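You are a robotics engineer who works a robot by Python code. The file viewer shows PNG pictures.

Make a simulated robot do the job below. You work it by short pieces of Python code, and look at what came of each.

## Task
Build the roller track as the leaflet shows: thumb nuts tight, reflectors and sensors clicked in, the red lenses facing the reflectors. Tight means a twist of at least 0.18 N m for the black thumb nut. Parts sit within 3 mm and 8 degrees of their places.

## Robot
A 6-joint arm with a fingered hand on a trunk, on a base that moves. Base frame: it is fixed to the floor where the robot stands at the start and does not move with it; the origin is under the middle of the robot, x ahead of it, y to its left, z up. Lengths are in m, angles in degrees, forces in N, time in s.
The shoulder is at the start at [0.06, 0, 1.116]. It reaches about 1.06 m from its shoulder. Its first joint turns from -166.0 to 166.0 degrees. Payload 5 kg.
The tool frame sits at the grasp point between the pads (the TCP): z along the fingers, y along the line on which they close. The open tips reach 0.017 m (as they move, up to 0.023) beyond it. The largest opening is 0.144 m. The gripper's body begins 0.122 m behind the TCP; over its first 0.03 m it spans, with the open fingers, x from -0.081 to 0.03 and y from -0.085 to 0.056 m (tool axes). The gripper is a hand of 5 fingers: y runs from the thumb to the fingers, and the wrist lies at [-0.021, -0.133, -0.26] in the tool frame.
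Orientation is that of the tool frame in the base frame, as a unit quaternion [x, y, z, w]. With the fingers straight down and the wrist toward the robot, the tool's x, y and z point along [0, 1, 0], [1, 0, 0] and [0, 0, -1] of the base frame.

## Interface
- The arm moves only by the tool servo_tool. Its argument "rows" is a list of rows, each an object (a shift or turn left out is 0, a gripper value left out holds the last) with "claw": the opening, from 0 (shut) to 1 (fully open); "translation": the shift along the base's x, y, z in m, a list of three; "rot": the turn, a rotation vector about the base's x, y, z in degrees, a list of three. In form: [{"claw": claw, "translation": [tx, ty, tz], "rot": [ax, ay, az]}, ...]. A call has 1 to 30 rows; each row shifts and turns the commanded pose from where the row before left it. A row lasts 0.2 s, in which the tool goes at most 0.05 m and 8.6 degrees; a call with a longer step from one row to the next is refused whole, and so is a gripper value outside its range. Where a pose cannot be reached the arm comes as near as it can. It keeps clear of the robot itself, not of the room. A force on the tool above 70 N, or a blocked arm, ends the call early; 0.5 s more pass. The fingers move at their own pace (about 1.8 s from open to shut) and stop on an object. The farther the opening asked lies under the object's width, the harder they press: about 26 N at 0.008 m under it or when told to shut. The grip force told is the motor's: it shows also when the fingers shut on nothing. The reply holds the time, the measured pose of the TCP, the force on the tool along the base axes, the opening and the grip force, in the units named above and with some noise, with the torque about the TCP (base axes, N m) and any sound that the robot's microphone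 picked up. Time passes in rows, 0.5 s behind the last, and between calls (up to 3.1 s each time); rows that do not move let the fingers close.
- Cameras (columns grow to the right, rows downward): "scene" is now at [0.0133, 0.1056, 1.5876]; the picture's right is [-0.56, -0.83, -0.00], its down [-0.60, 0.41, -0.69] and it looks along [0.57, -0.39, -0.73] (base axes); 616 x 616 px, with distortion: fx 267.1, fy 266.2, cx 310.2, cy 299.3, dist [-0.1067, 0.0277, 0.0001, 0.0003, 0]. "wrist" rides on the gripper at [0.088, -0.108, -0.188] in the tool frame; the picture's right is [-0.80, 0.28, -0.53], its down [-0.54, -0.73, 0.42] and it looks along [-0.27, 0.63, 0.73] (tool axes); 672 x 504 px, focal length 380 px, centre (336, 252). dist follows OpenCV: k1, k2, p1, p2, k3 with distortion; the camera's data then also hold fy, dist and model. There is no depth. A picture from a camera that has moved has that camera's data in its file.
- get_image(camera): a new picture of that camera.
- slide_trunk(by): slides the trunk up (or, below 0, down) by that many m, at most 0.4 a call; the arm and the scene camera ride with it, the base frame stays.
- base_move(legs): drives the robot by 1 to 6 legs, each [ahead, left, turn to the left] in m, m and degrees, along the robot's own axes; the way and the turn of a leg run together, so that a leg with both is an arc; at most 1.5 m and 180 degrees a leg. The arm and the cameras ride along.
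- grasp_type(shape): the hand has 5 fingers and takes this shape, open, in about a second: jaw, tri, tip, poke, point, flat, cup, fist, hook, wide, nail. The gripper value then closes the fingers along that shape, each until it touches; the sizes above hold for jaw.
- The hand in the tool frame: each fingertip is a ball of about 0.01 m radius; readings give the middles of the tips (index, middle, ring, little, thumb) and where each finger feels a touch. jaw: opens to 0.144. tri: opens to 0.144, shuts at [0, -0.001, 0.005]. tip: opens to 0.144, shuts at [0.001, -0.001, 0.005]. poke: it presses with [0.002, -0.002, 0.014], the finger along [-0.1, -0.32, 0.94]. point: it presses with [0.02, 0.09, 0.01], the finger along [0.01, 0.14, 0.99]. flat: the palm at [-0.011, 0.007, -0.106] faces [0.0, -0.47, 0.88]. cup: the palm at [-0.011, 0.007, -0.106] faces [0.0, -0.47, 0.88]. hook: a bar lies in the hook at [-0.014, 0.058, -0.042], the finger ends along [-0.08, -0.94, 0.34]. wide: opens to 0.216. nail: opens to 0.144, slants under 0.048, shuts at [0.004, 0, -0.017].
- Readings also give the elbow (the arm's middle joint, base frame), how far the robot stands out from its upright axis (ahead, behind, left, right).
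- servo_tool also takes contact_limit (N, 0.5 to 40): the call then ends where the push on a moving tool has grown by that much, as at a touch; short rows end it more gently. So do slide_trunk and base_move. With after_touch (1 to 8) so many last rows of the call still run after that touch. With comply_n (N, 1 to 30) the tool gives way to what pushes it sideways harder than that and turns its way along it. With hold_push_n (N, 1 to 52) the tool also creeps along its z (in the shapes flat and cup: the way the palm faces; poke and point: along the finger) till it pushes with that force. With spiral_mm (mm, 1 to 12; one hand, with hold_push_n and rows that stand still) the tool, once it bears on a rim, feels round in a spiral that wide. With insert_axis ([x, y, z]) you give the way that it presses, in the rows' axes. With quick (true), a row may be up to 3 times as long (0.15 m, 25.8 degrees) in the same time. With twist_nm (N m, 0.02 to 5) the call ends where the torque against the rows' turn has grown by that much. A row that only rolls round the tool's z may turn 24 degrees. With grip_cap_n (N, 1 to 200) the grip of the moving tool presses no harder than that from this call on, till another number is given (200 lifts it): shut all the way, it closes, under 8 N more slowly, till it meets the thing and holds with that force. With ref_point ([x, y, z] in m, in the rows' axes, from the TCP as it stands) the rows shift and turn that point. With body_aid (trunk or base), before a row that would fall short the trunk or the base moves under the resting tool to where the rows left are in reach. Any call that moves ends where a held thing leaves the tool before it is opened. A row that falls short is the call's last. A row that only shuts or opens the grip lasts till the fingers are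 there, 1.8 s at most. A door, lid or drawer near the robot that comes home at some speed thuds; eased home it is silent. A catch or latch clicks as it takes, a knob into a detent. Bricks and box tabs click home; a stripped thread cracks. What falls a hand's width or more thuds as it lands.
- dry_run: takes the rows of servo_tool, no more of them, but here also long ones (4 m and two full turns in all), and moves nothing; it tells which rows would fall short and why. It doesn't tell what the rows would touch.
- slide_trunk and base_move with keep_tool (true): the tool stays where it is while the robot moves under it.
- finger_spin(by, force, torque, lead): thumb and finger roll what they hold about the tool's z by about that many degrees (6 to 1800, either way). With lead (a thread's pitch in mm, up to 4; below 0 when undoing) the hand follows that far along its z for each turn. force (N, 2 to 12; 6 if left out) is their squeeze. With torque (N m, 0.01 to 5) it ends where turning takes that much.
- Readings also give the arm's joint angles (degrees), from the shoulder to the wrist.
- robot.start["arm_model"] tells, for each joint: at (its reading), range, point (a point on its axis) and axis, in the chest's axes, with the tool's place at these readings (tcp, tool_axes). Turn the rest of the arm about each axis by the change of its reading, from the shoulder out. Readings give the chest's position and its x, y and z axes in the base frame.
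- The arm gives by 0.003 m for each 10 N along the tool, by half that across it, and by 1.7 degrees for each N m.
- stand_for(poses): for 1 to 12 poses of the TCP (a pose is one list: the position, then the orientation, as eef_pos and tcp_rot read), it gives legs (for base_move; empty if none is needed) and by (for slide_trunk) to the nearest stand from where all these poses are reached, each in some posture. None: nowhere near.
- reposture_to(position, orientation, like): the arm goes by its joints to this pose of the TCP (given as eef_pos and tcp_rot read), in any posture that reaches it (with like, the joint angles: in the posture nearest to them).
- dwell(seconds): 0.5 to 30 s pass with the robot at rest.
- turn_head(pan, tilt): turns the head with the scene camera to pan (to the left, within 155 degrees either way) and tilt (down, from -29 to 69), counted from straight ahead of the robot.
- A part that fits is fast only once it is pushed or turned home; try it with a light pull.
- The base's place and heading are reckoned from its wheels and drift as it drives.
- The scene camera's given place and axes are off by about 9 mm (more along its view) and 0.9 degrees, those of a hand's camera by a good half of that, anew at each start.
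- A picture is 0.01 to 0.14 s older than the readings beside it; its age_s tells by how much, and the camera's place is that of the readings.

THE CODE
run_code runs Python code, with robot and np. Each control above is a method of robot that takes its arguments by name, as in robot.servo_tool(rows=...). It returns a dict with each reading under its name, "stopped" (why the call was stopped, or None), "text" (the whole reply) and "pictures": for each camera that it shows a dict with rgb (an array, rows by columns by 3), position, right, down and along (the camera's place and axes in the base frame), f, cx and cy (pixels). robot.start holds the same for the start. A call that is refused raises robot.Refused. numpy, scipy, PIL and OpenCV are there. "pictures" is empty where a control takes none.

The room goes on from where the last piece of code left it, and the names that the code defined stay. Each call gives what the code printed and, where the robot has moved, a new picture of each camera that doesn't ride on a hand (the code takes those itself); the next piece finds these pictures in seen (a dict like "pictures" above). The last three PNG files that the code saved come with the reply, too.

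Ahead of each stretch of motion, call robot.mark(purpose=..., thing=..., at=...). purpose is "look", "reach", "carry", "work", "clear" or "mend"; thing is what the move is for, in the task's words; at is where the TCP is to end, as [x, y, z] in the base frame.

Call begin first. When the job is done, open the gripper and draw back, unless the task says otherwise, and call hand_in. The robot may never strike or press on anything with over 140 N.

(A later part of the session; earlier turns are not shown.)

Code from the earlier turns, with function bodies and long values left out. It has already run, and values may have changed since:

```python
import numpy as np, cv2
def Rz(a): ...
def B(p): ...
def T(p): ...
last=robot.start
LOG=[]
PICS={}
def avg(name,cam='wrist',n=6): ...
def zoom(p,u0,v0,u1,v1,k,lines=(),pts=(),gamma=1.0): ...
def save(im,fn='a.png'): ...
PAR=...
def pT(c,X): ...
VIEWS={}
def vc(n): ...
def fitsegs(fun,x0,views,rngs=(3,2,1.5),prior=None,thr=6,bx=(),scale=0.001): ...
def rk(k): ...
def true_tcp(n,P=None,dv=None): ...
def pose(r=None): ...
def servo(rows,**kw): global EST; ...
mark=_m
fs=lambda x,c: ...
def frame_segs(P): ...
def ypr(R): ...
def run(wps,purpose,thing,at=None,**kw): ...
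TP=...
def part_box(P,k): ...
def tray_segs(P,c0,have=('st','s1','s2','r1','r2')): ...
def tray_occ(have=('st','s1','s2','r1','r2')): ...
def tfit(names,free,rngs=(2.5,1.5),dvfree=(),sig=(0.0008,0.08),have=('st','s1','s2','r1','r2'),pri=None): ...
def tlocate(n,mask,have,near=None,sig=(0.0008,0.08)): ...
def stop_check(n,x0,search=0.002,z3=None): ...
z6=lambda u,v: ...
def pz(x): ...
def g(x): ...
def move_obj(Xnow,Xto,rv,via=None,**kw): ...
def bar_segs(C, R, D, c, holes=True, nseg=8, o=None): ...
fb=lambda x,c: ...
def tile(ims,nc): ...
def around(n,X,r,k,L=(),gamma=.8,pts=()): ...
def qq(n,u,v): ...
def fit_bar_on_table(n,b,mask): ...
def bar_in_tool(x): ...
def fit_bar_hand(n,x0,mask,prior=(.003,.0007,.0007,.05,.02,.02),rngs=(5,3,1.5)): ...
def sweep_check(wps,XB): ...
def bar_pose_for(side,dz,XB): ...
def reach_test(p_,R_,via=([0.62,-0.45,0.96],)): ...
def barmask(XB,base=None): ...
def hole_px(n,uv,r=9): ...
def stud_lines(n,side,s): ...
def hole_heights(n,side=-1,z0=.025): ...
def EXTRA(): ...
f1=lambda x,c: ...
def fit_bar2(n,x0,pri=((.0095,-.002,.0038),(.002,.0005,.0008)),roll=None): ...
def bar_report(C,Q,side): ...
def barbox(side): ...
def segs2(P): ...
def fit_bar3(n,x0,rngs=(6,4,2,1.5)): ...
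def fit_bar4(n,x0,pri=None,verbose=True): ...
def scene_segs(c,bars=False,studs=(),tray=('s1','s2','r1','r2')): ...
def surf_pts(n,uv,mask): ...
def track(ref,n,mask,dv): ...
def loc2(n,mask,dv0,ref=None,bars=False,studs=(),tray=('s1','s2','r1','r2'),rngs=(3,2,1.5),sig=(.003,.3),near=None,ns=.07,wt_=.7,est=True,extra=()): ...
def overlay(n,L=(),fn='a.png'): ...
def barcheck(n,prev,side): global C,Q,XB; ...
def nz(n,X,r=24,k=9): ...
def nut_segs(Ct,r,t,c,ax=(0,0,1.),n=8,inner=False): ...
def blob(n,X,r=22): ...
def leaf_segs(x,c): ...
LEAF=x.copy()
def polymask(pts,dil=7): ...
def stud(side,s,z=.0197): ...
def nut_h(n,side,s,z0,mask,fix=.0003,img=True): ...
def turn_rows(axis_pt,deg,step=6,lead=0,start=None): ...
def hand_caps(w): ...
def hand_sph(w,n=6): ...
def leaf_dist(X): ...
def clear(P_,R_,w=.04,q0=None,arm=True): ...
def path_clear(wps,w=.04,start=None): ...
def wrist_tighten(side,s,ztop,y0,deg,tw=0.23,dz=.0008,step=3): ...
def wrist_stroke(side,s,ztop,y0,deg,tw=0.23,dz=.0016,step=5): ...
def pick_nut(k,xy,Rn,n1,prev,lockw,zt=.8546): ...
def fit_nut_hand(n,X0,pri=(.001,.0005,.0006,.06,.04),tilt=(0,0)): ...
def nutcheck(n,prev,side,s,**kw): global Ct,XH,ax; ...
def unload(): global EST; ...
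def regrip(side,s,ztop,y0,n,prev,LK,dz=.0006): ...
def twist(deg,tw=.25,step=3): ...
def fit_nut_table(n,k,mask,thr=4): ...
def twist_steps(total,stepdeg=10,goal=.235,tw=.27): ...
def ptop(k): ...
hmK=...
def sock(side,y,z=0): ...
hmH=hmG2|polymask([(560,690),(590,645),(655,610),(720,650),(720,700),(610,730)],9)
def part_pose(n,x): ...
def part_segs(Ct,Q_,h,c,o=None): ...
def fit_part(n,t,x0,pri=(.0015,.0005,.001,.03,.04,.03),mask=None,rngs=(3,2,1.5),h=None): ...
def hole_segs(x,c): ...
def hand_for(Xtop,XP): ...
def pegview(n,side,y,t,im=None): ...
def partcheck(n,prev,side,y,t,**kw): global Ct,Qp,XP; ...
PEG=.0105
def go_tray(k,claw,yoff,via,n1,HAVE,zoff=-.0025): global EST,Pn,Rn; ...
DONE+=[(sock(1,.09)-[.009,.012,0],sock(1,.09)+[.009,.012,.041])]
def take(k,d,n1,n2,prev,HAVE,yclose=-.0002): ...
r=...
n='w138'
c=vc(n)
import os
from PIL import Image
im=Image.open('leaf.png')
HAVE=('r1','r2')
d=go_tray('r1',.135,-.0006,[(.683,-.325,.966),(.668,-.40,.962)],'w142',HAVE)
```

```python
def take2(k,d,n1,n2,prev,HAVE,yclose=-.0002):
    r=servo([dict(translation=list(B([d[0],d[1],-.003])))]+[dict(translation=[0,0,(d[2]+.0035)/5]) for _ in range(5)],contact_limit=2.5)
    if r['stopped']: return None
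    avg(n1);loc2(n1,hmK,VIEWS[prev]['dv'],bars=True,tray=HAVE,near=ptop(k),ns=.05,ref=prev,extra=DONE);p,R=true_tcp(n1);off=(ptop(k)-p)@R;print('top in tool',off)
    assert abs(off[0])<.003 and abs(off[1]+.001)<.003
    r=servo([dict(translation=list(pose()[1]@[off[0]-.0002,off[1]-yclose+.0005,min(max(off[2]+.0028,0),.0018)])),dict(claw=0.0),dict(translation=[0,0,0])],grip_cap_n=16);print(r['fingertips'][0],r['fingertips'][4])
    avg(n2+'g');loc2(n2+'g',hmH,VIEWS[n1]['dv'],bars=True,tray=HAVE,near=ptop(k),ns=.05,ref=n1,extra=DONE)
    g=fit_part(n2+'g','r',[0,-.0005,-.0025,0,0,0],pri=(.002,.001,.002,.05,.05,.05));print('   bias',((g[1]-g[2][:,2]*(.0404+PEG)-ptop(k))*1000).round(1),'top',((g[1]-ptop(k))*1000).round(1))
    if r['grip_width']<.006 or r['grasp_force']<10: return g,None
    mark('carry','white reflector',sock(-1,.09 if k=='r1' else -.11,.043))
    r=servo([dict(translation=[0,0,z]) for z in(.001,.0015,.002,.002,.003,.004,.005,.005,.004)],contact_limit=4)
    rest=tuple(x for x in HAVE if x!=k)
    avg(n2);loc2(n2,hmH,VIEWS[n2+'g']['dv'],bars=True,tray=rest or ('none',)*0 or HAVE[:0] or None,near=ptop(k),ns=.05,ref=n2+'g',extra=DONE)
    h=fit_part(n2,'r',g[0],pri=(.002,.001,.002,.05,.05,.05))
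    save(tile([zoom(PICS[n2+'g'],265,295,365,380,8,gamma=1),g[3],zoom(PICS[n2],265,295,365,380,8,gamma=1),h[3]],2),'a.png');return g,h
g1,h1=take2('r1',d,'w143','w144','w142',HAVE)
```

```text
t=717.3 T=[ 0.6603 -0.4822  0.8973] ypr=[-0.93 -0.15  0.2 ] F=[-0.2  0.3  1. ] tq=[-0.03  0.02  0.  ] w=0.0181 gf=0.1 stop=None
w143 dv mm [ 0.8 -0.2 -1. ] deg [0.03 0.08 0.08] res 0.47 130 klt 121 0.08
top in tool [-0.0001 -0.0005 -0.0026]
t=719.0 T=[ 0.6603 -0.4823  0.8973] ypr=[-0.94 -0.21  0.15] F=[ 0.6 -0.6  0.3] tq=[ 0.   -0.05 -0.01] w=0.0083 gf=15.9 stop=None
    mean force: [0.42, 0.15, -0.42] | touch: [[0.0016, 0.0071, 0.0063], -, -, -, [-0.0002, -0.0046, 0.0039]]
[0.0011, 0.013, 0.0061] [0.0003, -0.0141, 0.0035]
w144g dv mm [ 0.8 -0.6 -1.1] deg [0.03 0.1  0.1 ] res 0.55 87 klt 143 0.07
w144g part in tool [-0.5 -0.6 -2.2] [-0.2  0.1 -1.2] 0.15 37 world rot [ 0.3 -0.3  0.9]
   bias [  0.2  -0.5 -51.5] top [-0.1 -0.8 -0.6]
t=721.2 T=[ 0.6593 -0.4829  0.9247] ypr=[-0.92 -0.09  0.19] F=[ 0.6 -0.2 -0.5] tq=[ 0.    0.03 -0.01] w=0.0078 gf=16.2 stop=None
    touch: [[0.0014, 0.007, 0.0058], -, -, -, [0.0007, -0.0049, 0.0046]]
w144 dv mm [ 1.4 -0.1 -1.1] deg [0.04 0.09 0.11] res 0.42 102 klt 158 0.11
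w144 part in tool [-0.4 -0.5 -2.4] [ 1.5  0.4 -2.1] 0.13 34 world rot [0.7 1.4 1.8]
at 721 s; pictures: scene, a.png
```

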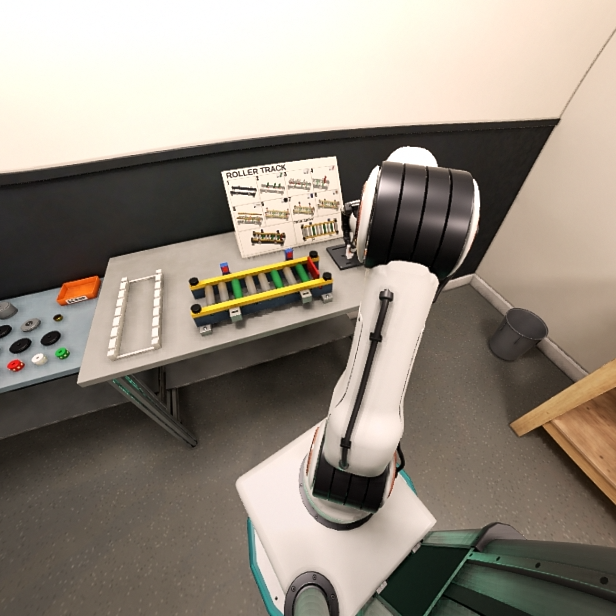

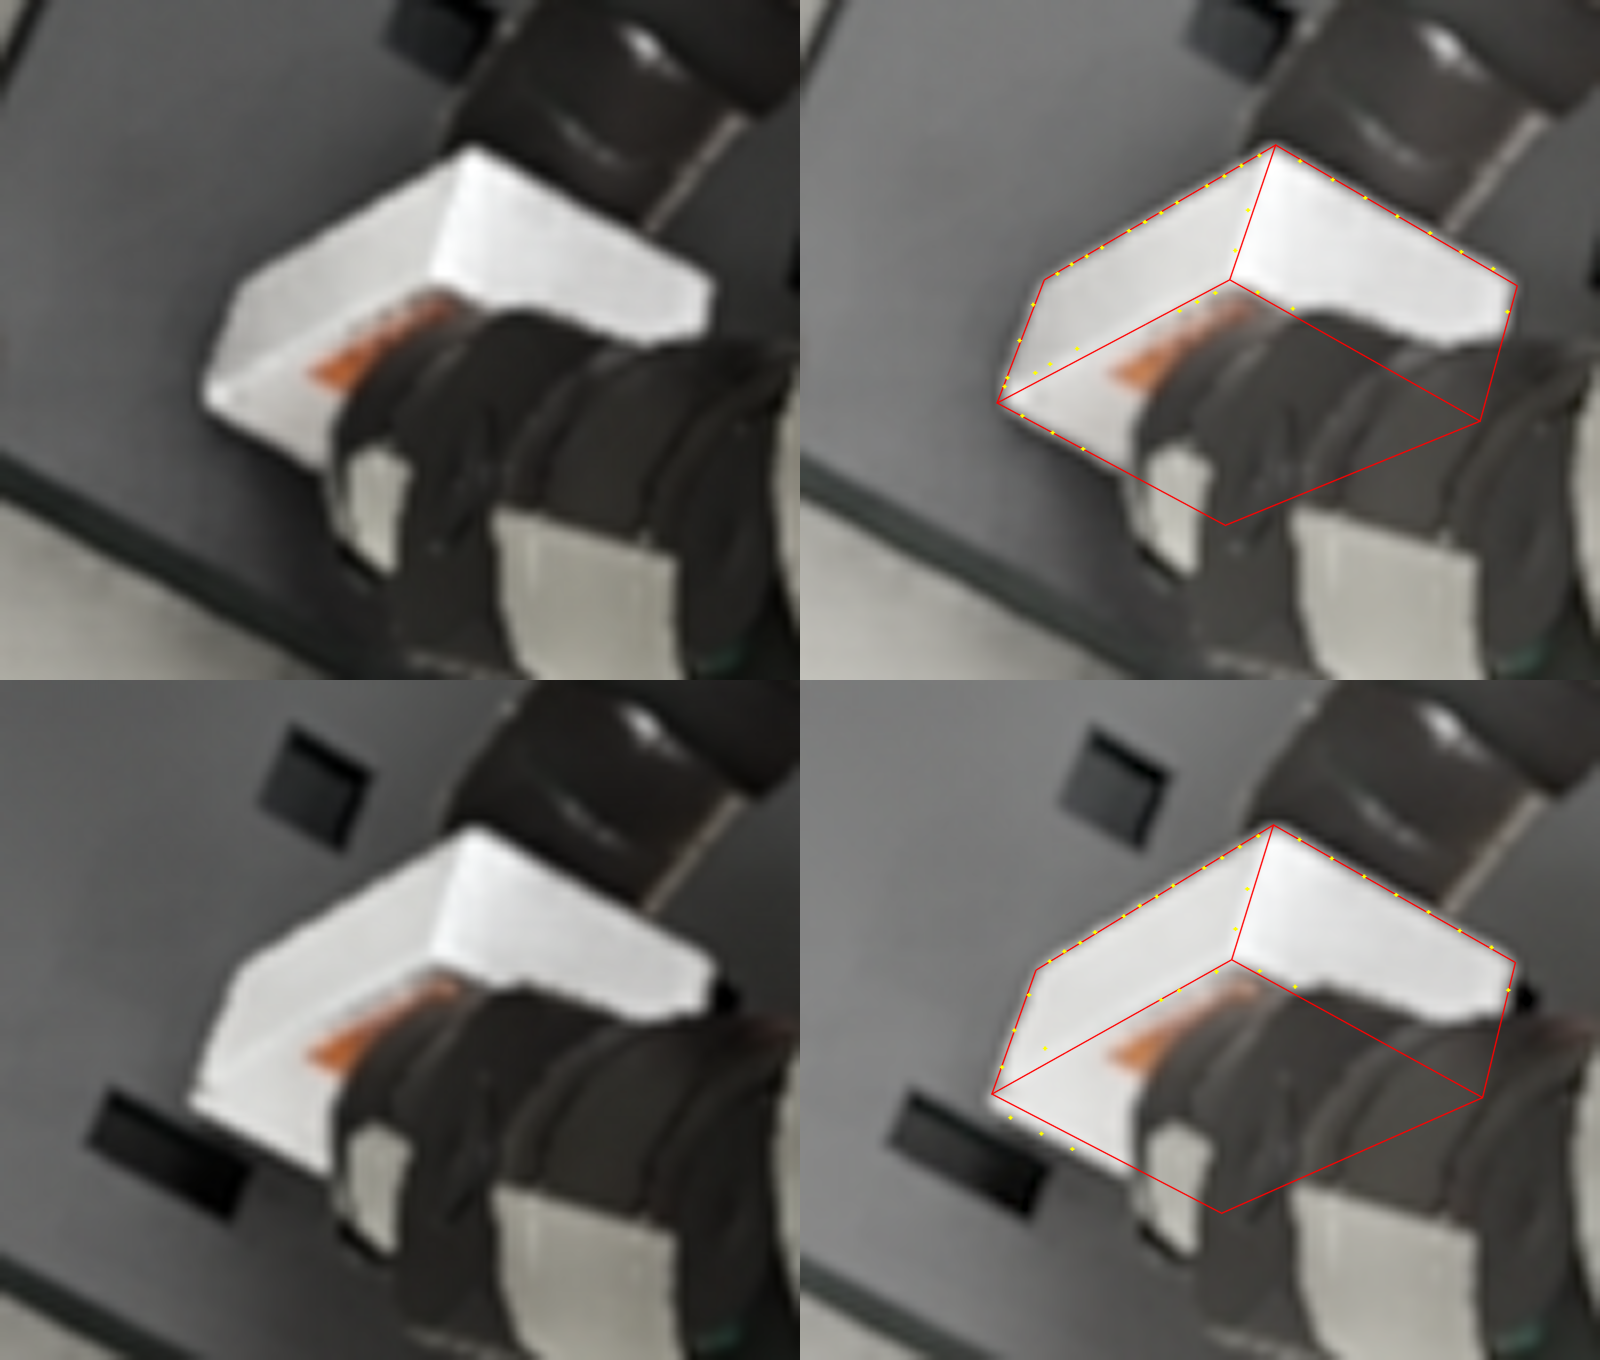

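```python
x,e_,m,Ms=fitsegs(hole_segs,[TP['r1x'],TP['r1y'],.0032,.008],[('w144',hmH)],rngs=(3,2,1.5),thr=4,prior=[.002,.002,.001,.001]);print('tray hole',(x[:2]-ptop('r1')[:2])*1000,x[2:]*1000,e_,m)
XP=h1[0].copy();XPu=XP.copy();XPu[3:]=np.radians([1.2,0,0])
Pt,Rt=hand_for(sock(-1,.09,.0404+PEG+.008),XPu);Pt=Pt+[.0003,-.0006,0];print(Pt,ypr(Rt))
p,R=pose();p=T(p)
wps=[(p+[-.002,.004,.03],R),(np.array([.645,-.44,.99]),Rt),(np.array([.60,-.33,.997]),Rt),(np.array([.54,-.13,.99]),Rt),(Pt+[0,-.006,.015],Rt),(Pt,Rt)]
r=run(wps,'carry','white reflector',sock(-1,.09,.0426),v=.035,still=1)
e=partcheck('w145',[.0015,0,.0005,0,.2,.1],-1,.09,'r',tray=None);overlay('w145',fn='b.png')
```

```text
tray hole [ 0.1076 -0.001 ] [3.1731 8.    ] 0.057175471563624555 5
[ 0.5292 -0.0762  0.9565] [-0.5572 -1.2     0.    ]
t=725.3 T=[ 0.5273 -0.0751  0.9588] ypr=[-0.5  -1.17 -0.2 ] F=[-0.5 -0.   0.2] tq=[-0.01 -0.01 -0.03] w=0.0074 gf=16.2 stop=None
    touch: [[0.0006, 0.0064, 0.0062], -, -, -, [0.001, -0.0053, 0.0041]]
w145 dv mm [ 1.5 -0.5  0.4] deg [-0.02  0.07  0.04] res 0.27 595 klt 0 
w145 part in tool [ 0.1 -0.5 -2.4] [ 1.8 -0.1 -1.7] 0.23 39 world rot [-0.3  0.7  1.8]
peg end - socket mouth mm [-0.8  0.2 10.7] body bottom above socket 21.2
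at 725 s; pictures: scene, a.png, b.png
```

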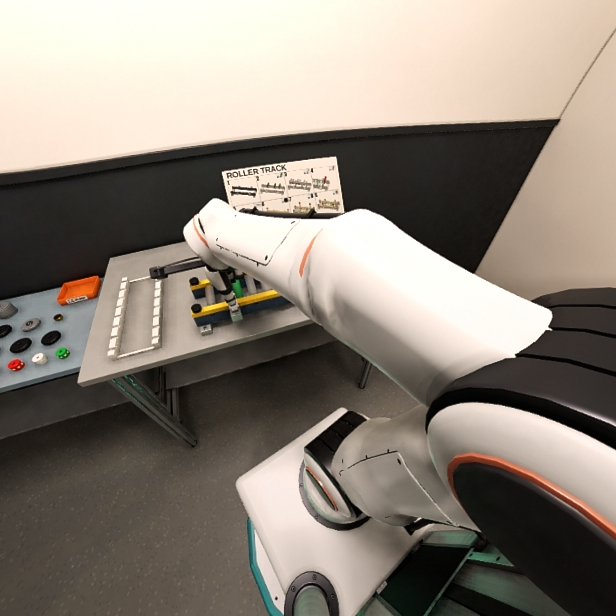

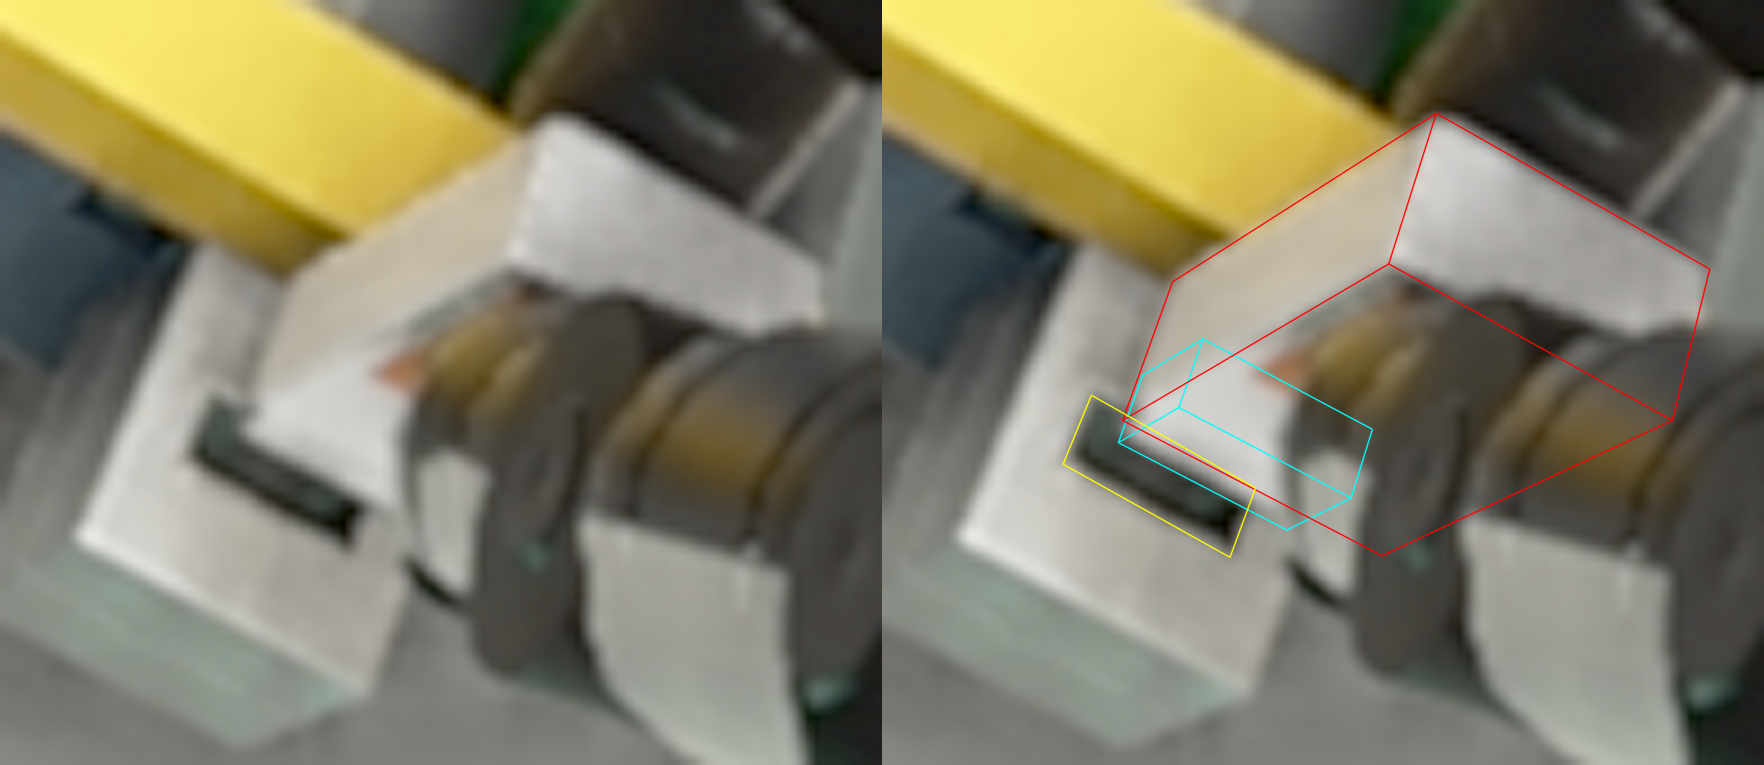

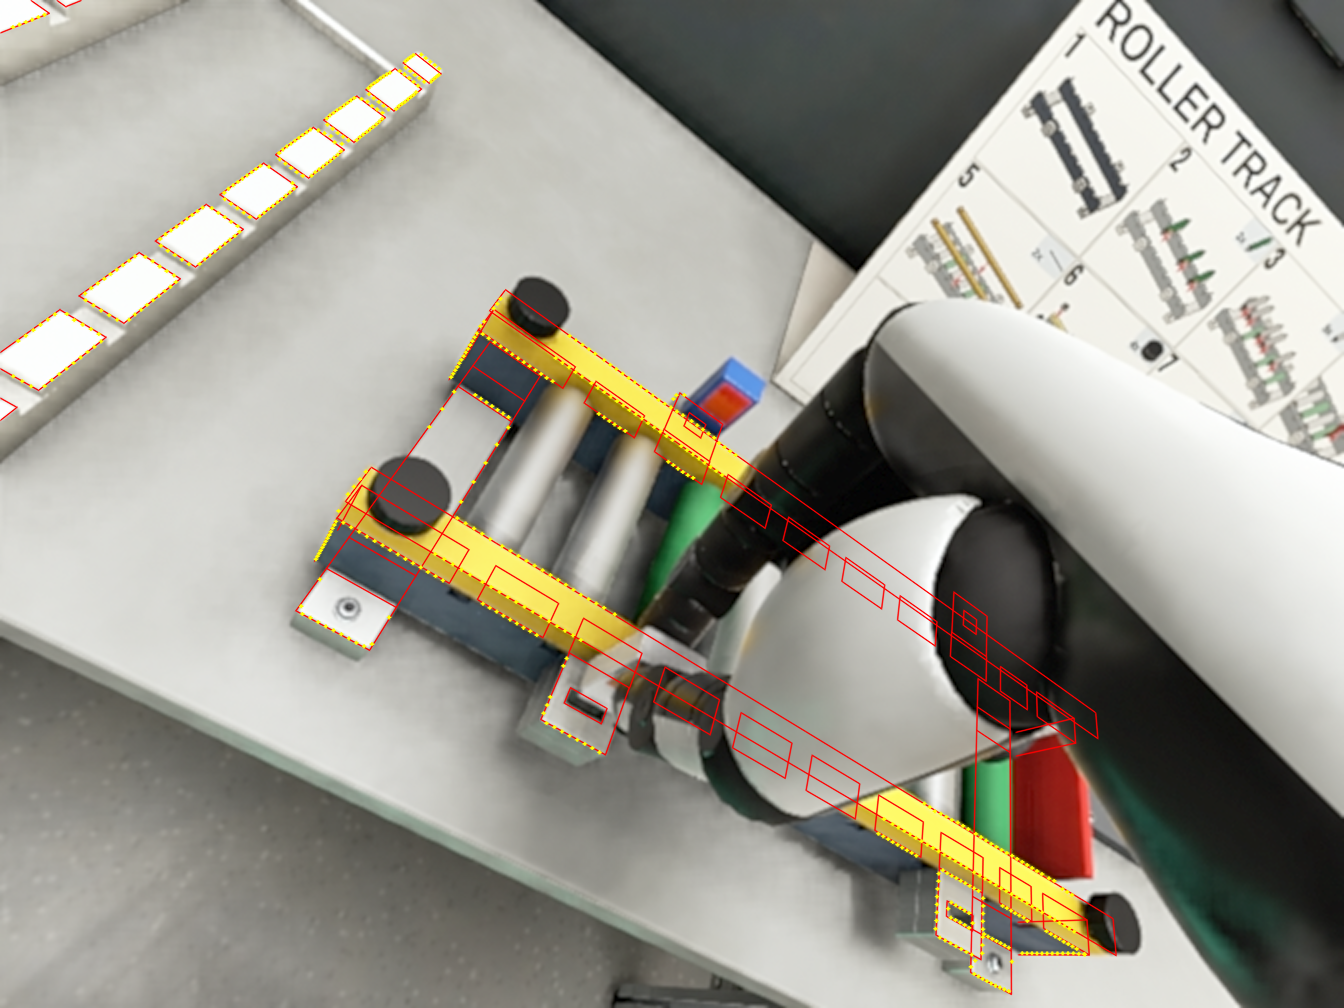

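```python
r=servo([dict(translation=list(B([.0011,-.0007,-.003]))),dict(translation=[0,0,-.003]),dict(translation=[0,0,-.0025])]+[dict(translation=[0,0,-.0015]) for _ in range(7)],contact_limit=2.5)
e=partcheck('w146','w145',-1,.09,'r',tray=None,ref='w145')
```

```text
t=726.7 T=[ 0.5281 -0.0761  0.9515] ypr=[-0.55 -1.09 -0.17] F=[ 0.1 -0.2  1. ] tq=[-0.    0.01 -0.01] w=0.0075 gf=15.5 stop=stopped in row 4: the force on the tool changed by as much as was asked; the commanded pose now lies on the row's line, as far along as the tool got
    touch: [[0.0012, 0.0071, 0.006], -, -, -, [0.0013, -0.0051, 0.0036]]
w146 dv mm [ 1.6  0.5 -0. ] deg [-0.04 -0.04  0.11] res 0.27 583 klt 92 0.04
w146 part in tool [ 0.5 -0.4 -2.4] [ 2.6  0.1 -1.4] 0.29 39 world rot [-0.1  1.5  1.5]
peg end - socket mouth mm [-0.1  0.9  3.2] body bottom above socket 13.7
at 727 s; pictures: scene, a.png
```

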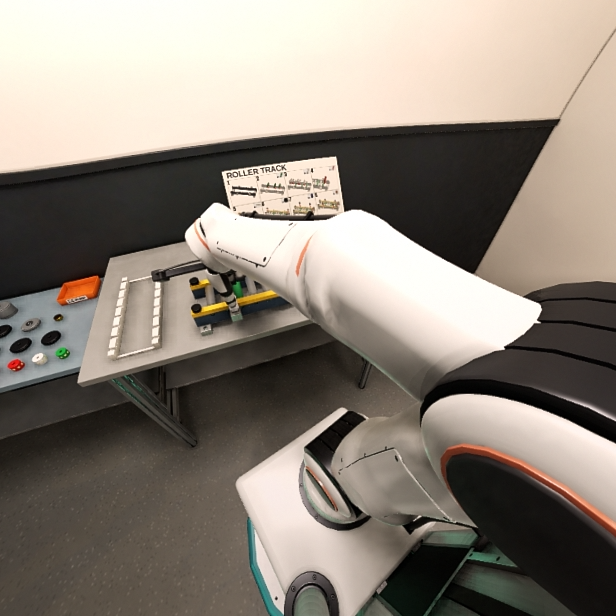

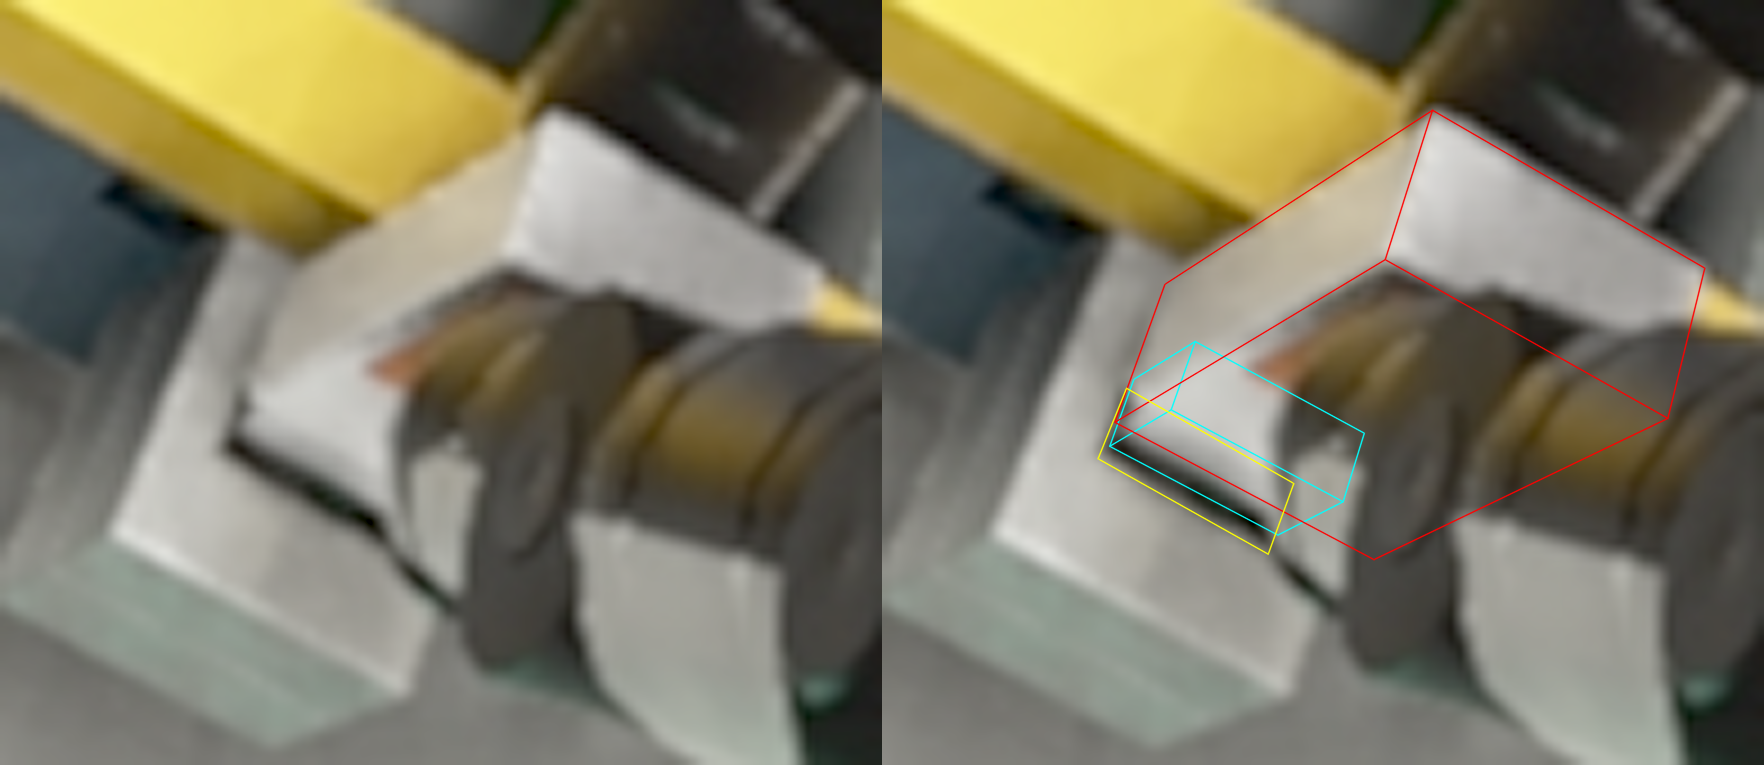

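```python
r=robot.dwell(seconds=.6) if False else None
from scipy.ndimage import map_coordinates
import cv2
def rectify(n,z,side,y,half=.016,s=25000):
    c=vc(n);N=int(2*half*s);u=(np.arange(N)-N/2)/s
    U,V=np.meshgrid(u,u);X=sock(side,y,z)+np.stack([-V,-U,0*U],-1).reshape(-1,3)@Rz(PAR['fa']).T
    q=pT(c,X).reshape(N,N,2).astype(np.float32);im=cv2.remap(PICS[n]['rgb'],q[...,0],q[...,1],cv2.INTER_CUBIC)
    im=im.copy()
    hx,hy=PAR['hfx'],PAR['hfy']
    cv2.rectangle(im,(int(N/2-hy*s),int(N/2-hx*s)),(int(N/2+hy*s),int(N/2+hx*s)),(255,255,0),1)
    return im,u
i1,u=rectify('w145',0,-1,.09);i2,u=rectify('w146',0,-1,.09)
Image.fromarray(np.hstack([i1,i2])).save('a.png')
for im in (i1,i2):
    g=im.astype(float)[...,2];pr=g[:,330:450].mean(1);print([(round(-u[i]*1000,1),int(pr[i])) for i in range(380,520,6)])
print(last['text'])
```

```text
[(np.float64(0.8), 27), (np.float64(0.6), 23), (np.float64(0.3), 22), (np.float64(0.1), 23), (np.float64(-0.2), 24), (np.float64(-0.4), 25), (np.float64(-0.6), 24), (np.float64(-0.9), 22), (np.float64(-1.1), 19), (np.float64(-1.4), 14), (np.float64(-1.6), 11), (np.float64(-1.8), 10), (np.float64(-2.1), 15), (np.float64(-2.3), 25), (np.float64(-2.6), 38), (np.float64(-2.8), 54), (np.float64(-3.0), 70), (np.float64(-3.3), 84), (np.float64(-3.5), 97), (np.float64(-3.8), 107), (np.float64(-4.0), 115), (np.float64(-4.2), 120), (np.float64(-4.5), 123), (np.float64(-4.7), 124)]
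[(np.float64(0.8), 104), (np.float64(0.6), 95), (np.float64(0.3), 83), (np.float64(0.1), 69), (np.float64(-0.2), 54), (np.float64(-0.4), 40), (np.float64(-0.6), 28), (np.float64(-0.9), 20), (np.float64(-1.1), 14), (np.float64(-1.4), 11), (np.float64(-1.6), 10), (np.float64(-1.8), 10), (np.float64(-2.1), 14), (np.float64(-2.3), 22), (np.float64(-2.6), 32), (np.float64(-2.8), 44), (np.float64(-3.0), 56), (np.float64(-3.3), 68), (np.float64(-3.5), 78), (np.float64(-3.8), 86), (np.float64(-4.0), 92), (np.float64(-4.2), 96), (np.float64(-4.5), 100), (np.float64(-4.7), 102)]
t: 726.7
eef_pos: [0.495, -0.2019, 0.9521]
tcp_rot: [0.792, 0.61, 0.003, 0.009]
contact_force: [0.1, -0.2, 1.0]
torque: [0.0, 0.01, -0.01]
grip_width: 0.0075
grasp_force: 15.5
shape: tip
fingertips: [[0.0003, 0.0137, 0.0054], [-0.0116, -0.0031, -0.0833], [-0.0356, -0.0054, -0.0933], [-0.0522, -0.0083, -0.1003], [0.0007, -0.0145, 0.0036]]
touch: [[0.0012, 0.0071, 0.006], -, -, -, [0.0013, -0.0051, 0.0036]]
joint angles: [-3.5, -19.1, 0.0, 130.6, -30.7, 39.0, 21.6]
elbow: [-0.0423, -0.2084, 1.3256]
joints allow a turn about the tool's z of: [210.0, 0.0]
trunk travel left (down, up): [-0.385, 0.205]
robot x, y, heading: [-0.0164, -0.2062, -0.2]
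stands out: [0.574, 0.319, 0.319, 0.319]
chest position: [-0.0219, -0.2038, 0.9769]
chest axes: [[1.0, -0.0023, -0.0002], [0.0023, 1.0, -0.0004], [0.0002, 0.0004, 1.0]]
head pan, tilt: [-34.3, 46.6]
stopped in row 4: the force on the tool changed by as much as was asked; the commanded pose now lies on the row's line, as far along as the tool got
at 727 s; pictures: a.png
```

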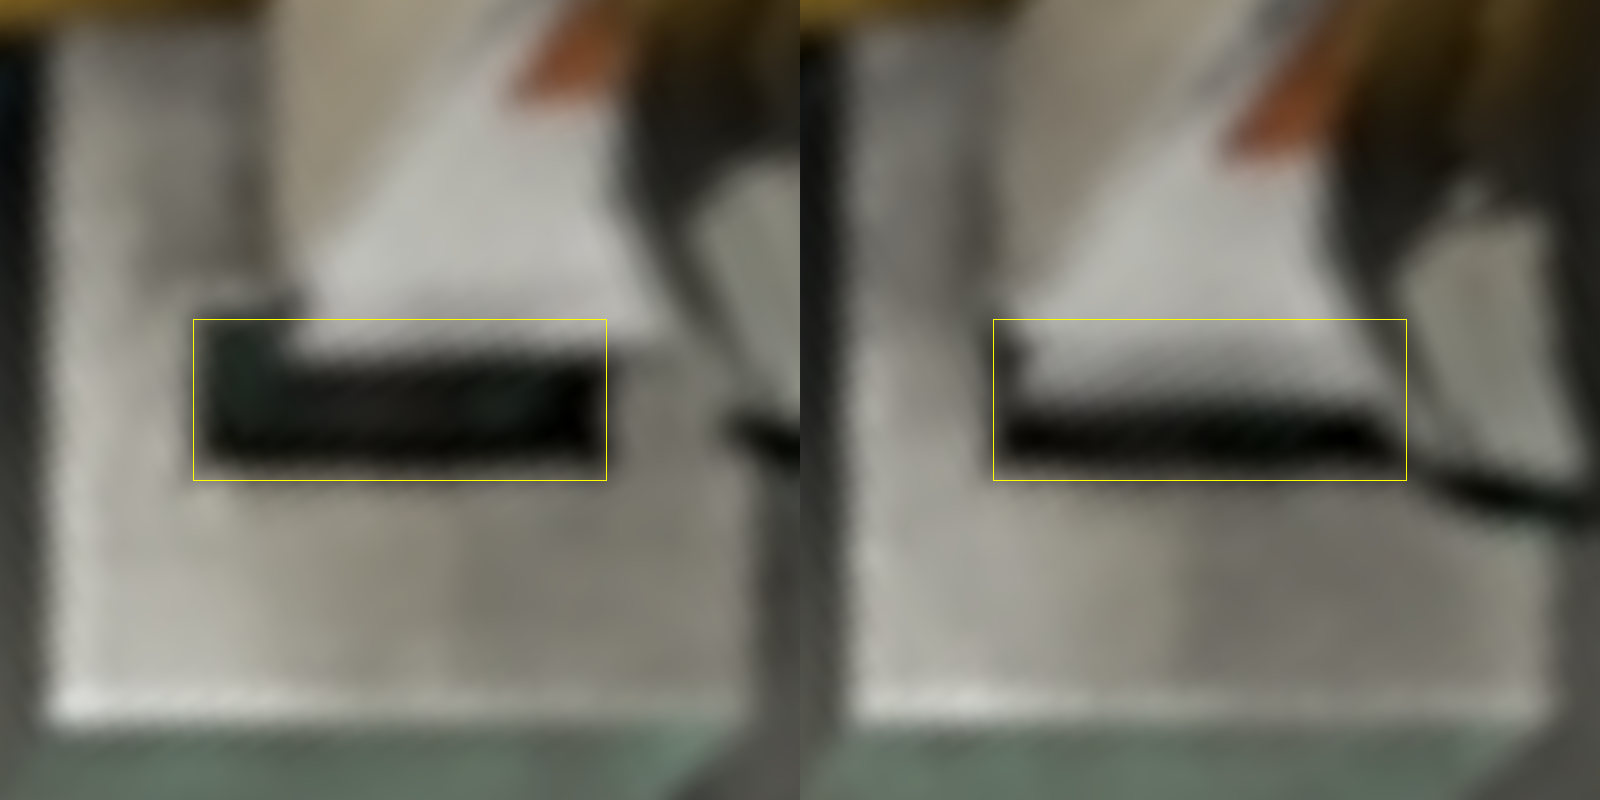

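```python
r=servo([dict(translation=list(B([-.0004,0,.0015])),rot=list(B([0,.5,0]))),dict(translation=list(B([-.0008,.0001,0])),rot=list(B([0,.5,0]))),dict(translation=[0,0,-.0005])]+[dict(translation=[0,0,-.0015]) for _ in range(8)],contact_limit=2.5)
PEG=.0137
XP[3]=0
e=partcheck('w147','w146',-1,.09,'r',tray=None,ref='w146')
i1,u=rectify('w147',0,-1,.09);Image.fromarray(i1).save('b.png')
```

```text
t=729.4 T=[ 0.5278 -0.0761  0.9407] ypr=[-0.57 -0.4  -0.06] F=[ 0.1 -0.6  1.4] tq=[ 0.02  0.01 -0.02] w=0.0075 gf=15.8 stop=None
    touch: [[0.0019, 0.007, 0.0069], -, -, -, [0.0011, -0.0047, 0.0039]]
w147 dv mm [ 0.4 -0.1  0.6] deg [0.07 0.08 0.15] res 0.25 576 klt 78 0.05
w147 part in tool [ 0.2 -0.5 -2.3] [-0.5 -0.7  0.1] 0.31 36 world rot [-0.7 -0.8  0.1]
peg end - socket mouth mm [  0.2  -0.1 -10.7] body bottom above socket 3.0
at 729 s; pictures: scene, a.png, b.png
```

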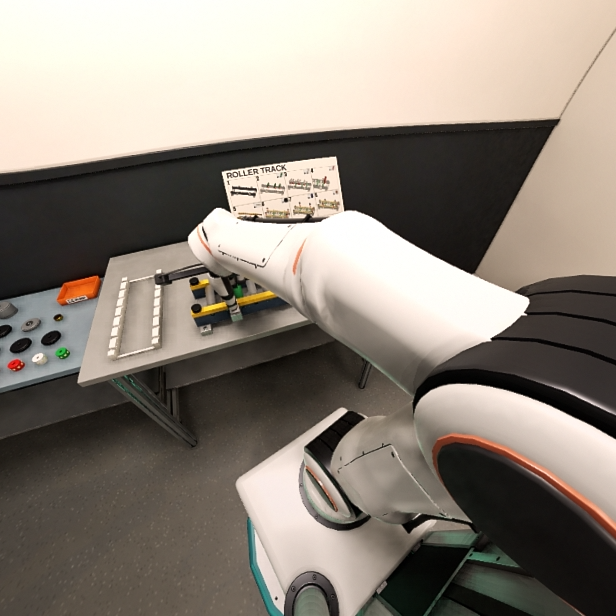

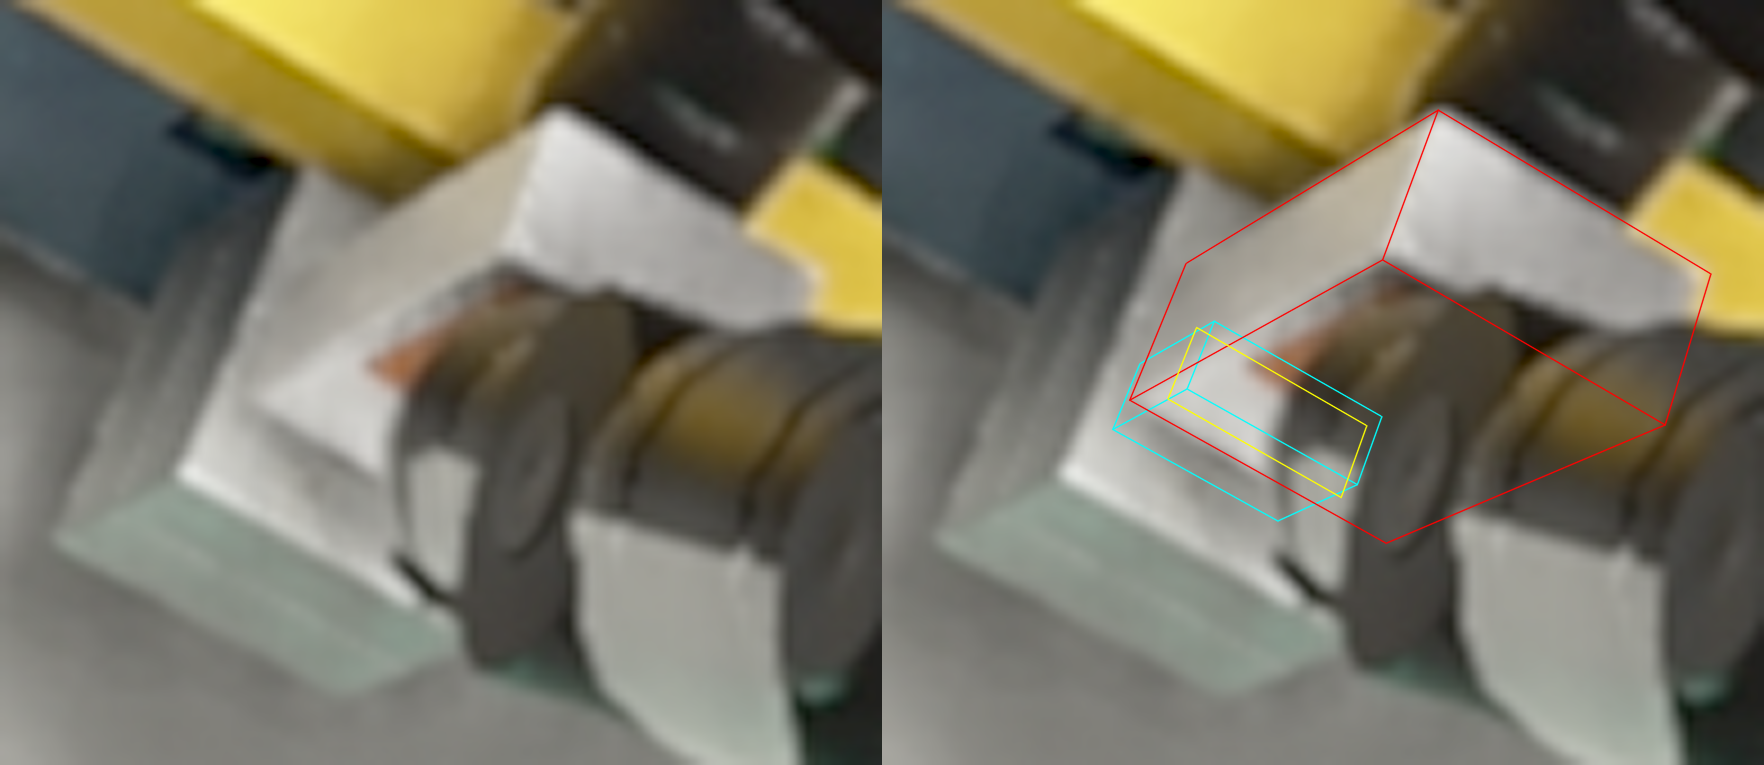

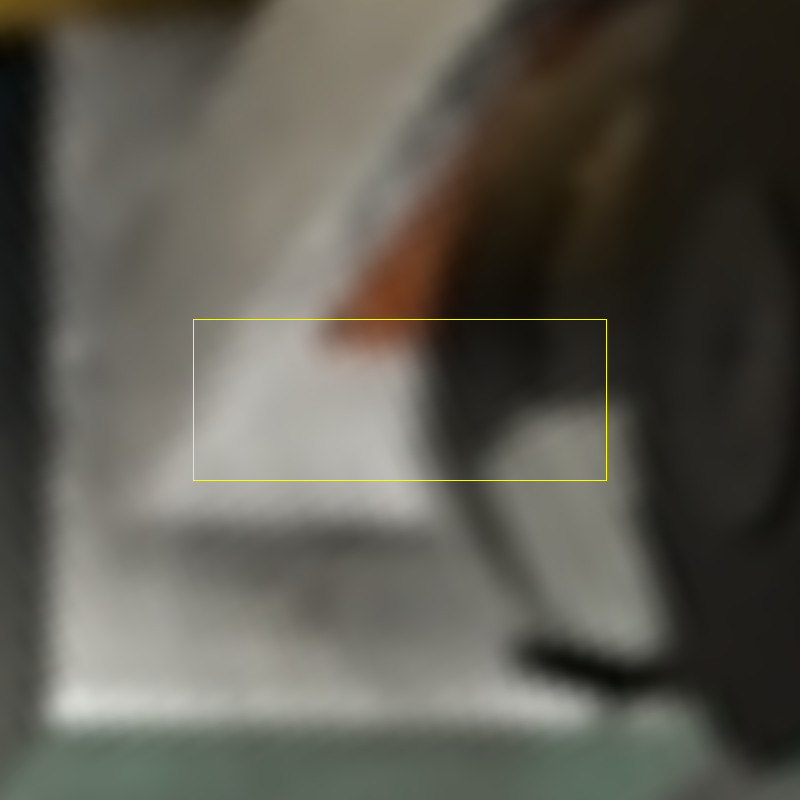

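```python
mark('work','white reflector',sock(-1,.09,.038))
r=servo([dict(translation=[0,0,0])]+[dict(translation=[0,0,-.0012]) for _ in range(9)],contact_limit=14,grip_cap_n=20)
e=partcheck('w148','w147',-1,.09,'r',tray=None,ref='w147')
```

```text
t=731.9 T=[ 0.5288 -0.0755  0.9384] ypr=[-0.49 -0.84 -0.07] F=[-0.4 -2.5  2.3] tq=[ 0.02 -0.01 -0.03] w=0.0083 gf=19.9 stop=stopped in row 10: the force on the tool changed by as much as was asked; the commanded pose now lies on the row's line, as far along as the tool got
    touch: [[0.0014, 0.0068, 0.0054], -, -, -, [0.0013, -0.0057, 0.0036]] | heard: snap
w148 dv mm [ 0.3 -0.5  1.5] deg [0.03 0.16 0.08] res 0.25 575 klt 92 0.03
w148 part in tool [-0.3 -0.6 -2.3] [-0.2 -0.3  0.8] 0.18 35 world rot [-0.4 -0.9 -0.7]
peg end - socket mouth mm [  0.7  -0.5 -12.2] body bottom above socket 1.5
at 732 s; pictures: scene, a.png
```

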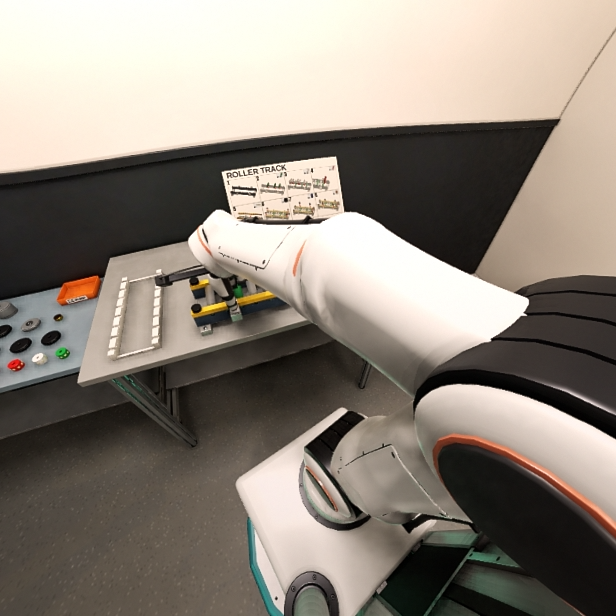

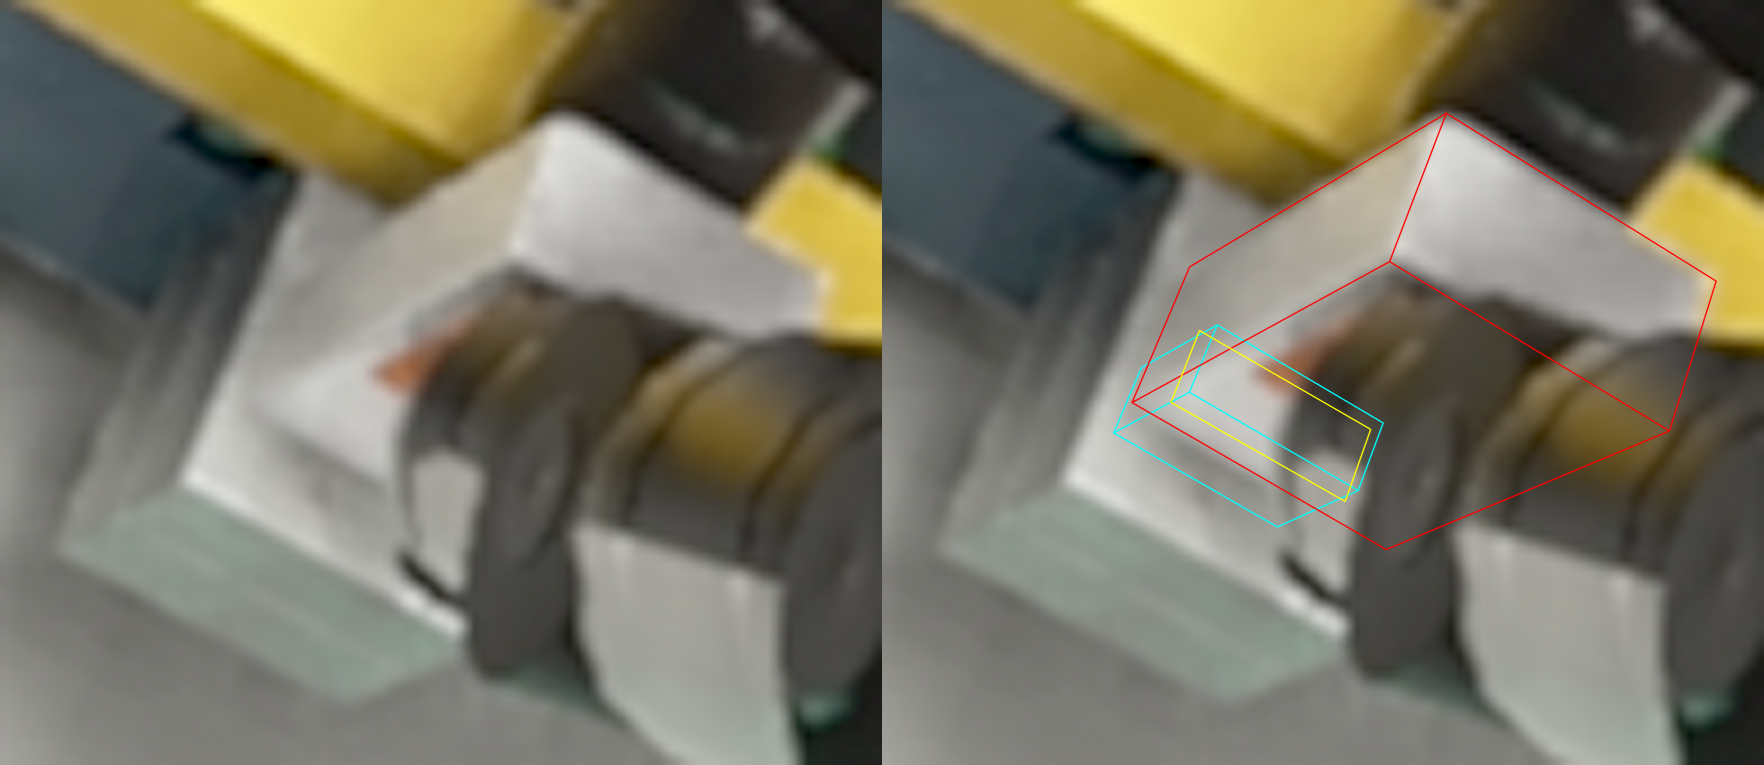

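```python
i1,u=rectify('w147',0,-1,.09);i2,u=rectify('w148',0,-1,.09)
Image.fromarray(np.hstack([i1,i2])).save('a.png')
for im in (i1,i2):
    g=im.astype(float).mean(2);pr=g[:,230:380].mean(1);print([(float(round(-u[i]*1000,1)),int(pr[i])) for i in range(470,760,10)])
    o=im[...,0].astype(float)-im[...,2];yy,xx=np.nonzero(o[250:450,250:420]>45);print('orange low',(400-(yy.max()+250))/25,'left',(400-(xx.min()+250))/25)
print(last['text'])
```

```text
[(-2.8, 174), (-3.2, 170), (-3.6, 168), (-4.0, 161), (-4.4, 145), (-4.8, 122), (-5.2, 99), (-5.6, 86), (-6.0, 85), (-6.4, 90), (-6.8, 93), (-7.2, 96), (-7.6, 100), (-8.0, 104), (-8.4, 108), (-8.8, 112), (-9.2, 119), (-9.6, 127), (-10.0, 136), (-10.4, 141), (-10.8, 145), (-11.2, 151), (-11.6, 158), (-12.0, 163), (-12.4, 157), (-12.8, 136), (-13.2, 111), (-13.6, 95), (-14.0, 90)]
orange low 2.04 left 6.0
[(-2.8, 164), (-3.2, 170), (-3.6, 156), (-4.0, 151), (-4.4, 143), (-4.8, 128), (-5.2, 109), (-5.6, 93), (-6.0, 86), (-6.4, 88), (-6.8, 93), (-7.2, 97), (-7.6, 101), (-8.0, 104), (-8.4, 107), (-8.8, 112), (-9.2, 119), (-9.6, 128), (-10.0, 137), (-10.4, 143), (-10.8, 148), (-11.2, 152), (-11.6, 159), (-12.0, 165), (-12.4, 160), (-12.8, 141), (-13.2, 116), (-13.6, 100), (-14.0, 94)]
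orange low 1.8 left 6.0
t: 731.9
eef_pos: [0.4932, -0.202, 0.9386]
tcp_rot: [0.792, 0.61, 0.003, 0.006]
contact_force: [-1.0, -2.3, 2.3]
torque: [0.02, -0.02, -0.03]
grip_width: 0.0083
grasp_force: 19.9
shape: tip
fingertips: [[0.0006, 0.0136, 0.0054], [-0.0116, -0.0031, -0.0833], [-0.0356, -0.0054, -0.0933], [-0.0522, -0.0083, -0.1003], [0.0007, -0.0145, 0.0036]]
touch: [[0.0014, 0.0068, 0.0054], -, -, -, [0.0013, -0.0057, 0.0036]]
joint angles: [-3.2, -18.4, 0.0, 131.6, -30.3, 37.3, 22.5]
elbow: [-0.0347, -0.2105, 1.3236]
joints allow a turn about the tool's z of: [210.0, 0.0]
trunk travel left (down, up): [-0.385, 0.205]
robot x, y, heading: [-0.0164, -0.2062, -0.2]
stands out: [0.574, 0.319, 0.319, 0.319]
chest position: [-0.022, -0.2039, 0.9768]
chest axes: [[1.0, -0.0023, -0.0001], [0.0023, 1.0, -0.0003], [0.0001, 0.0003, 1.0]]
head pan, tilt: [-34.3, 46.6]
heard: snap
stopped in row 10: the force on the tool changed by as much as was asked; the commanded pose now lies on the row's line, as far along as the tool got
at 732 s; pictures: a.png
```

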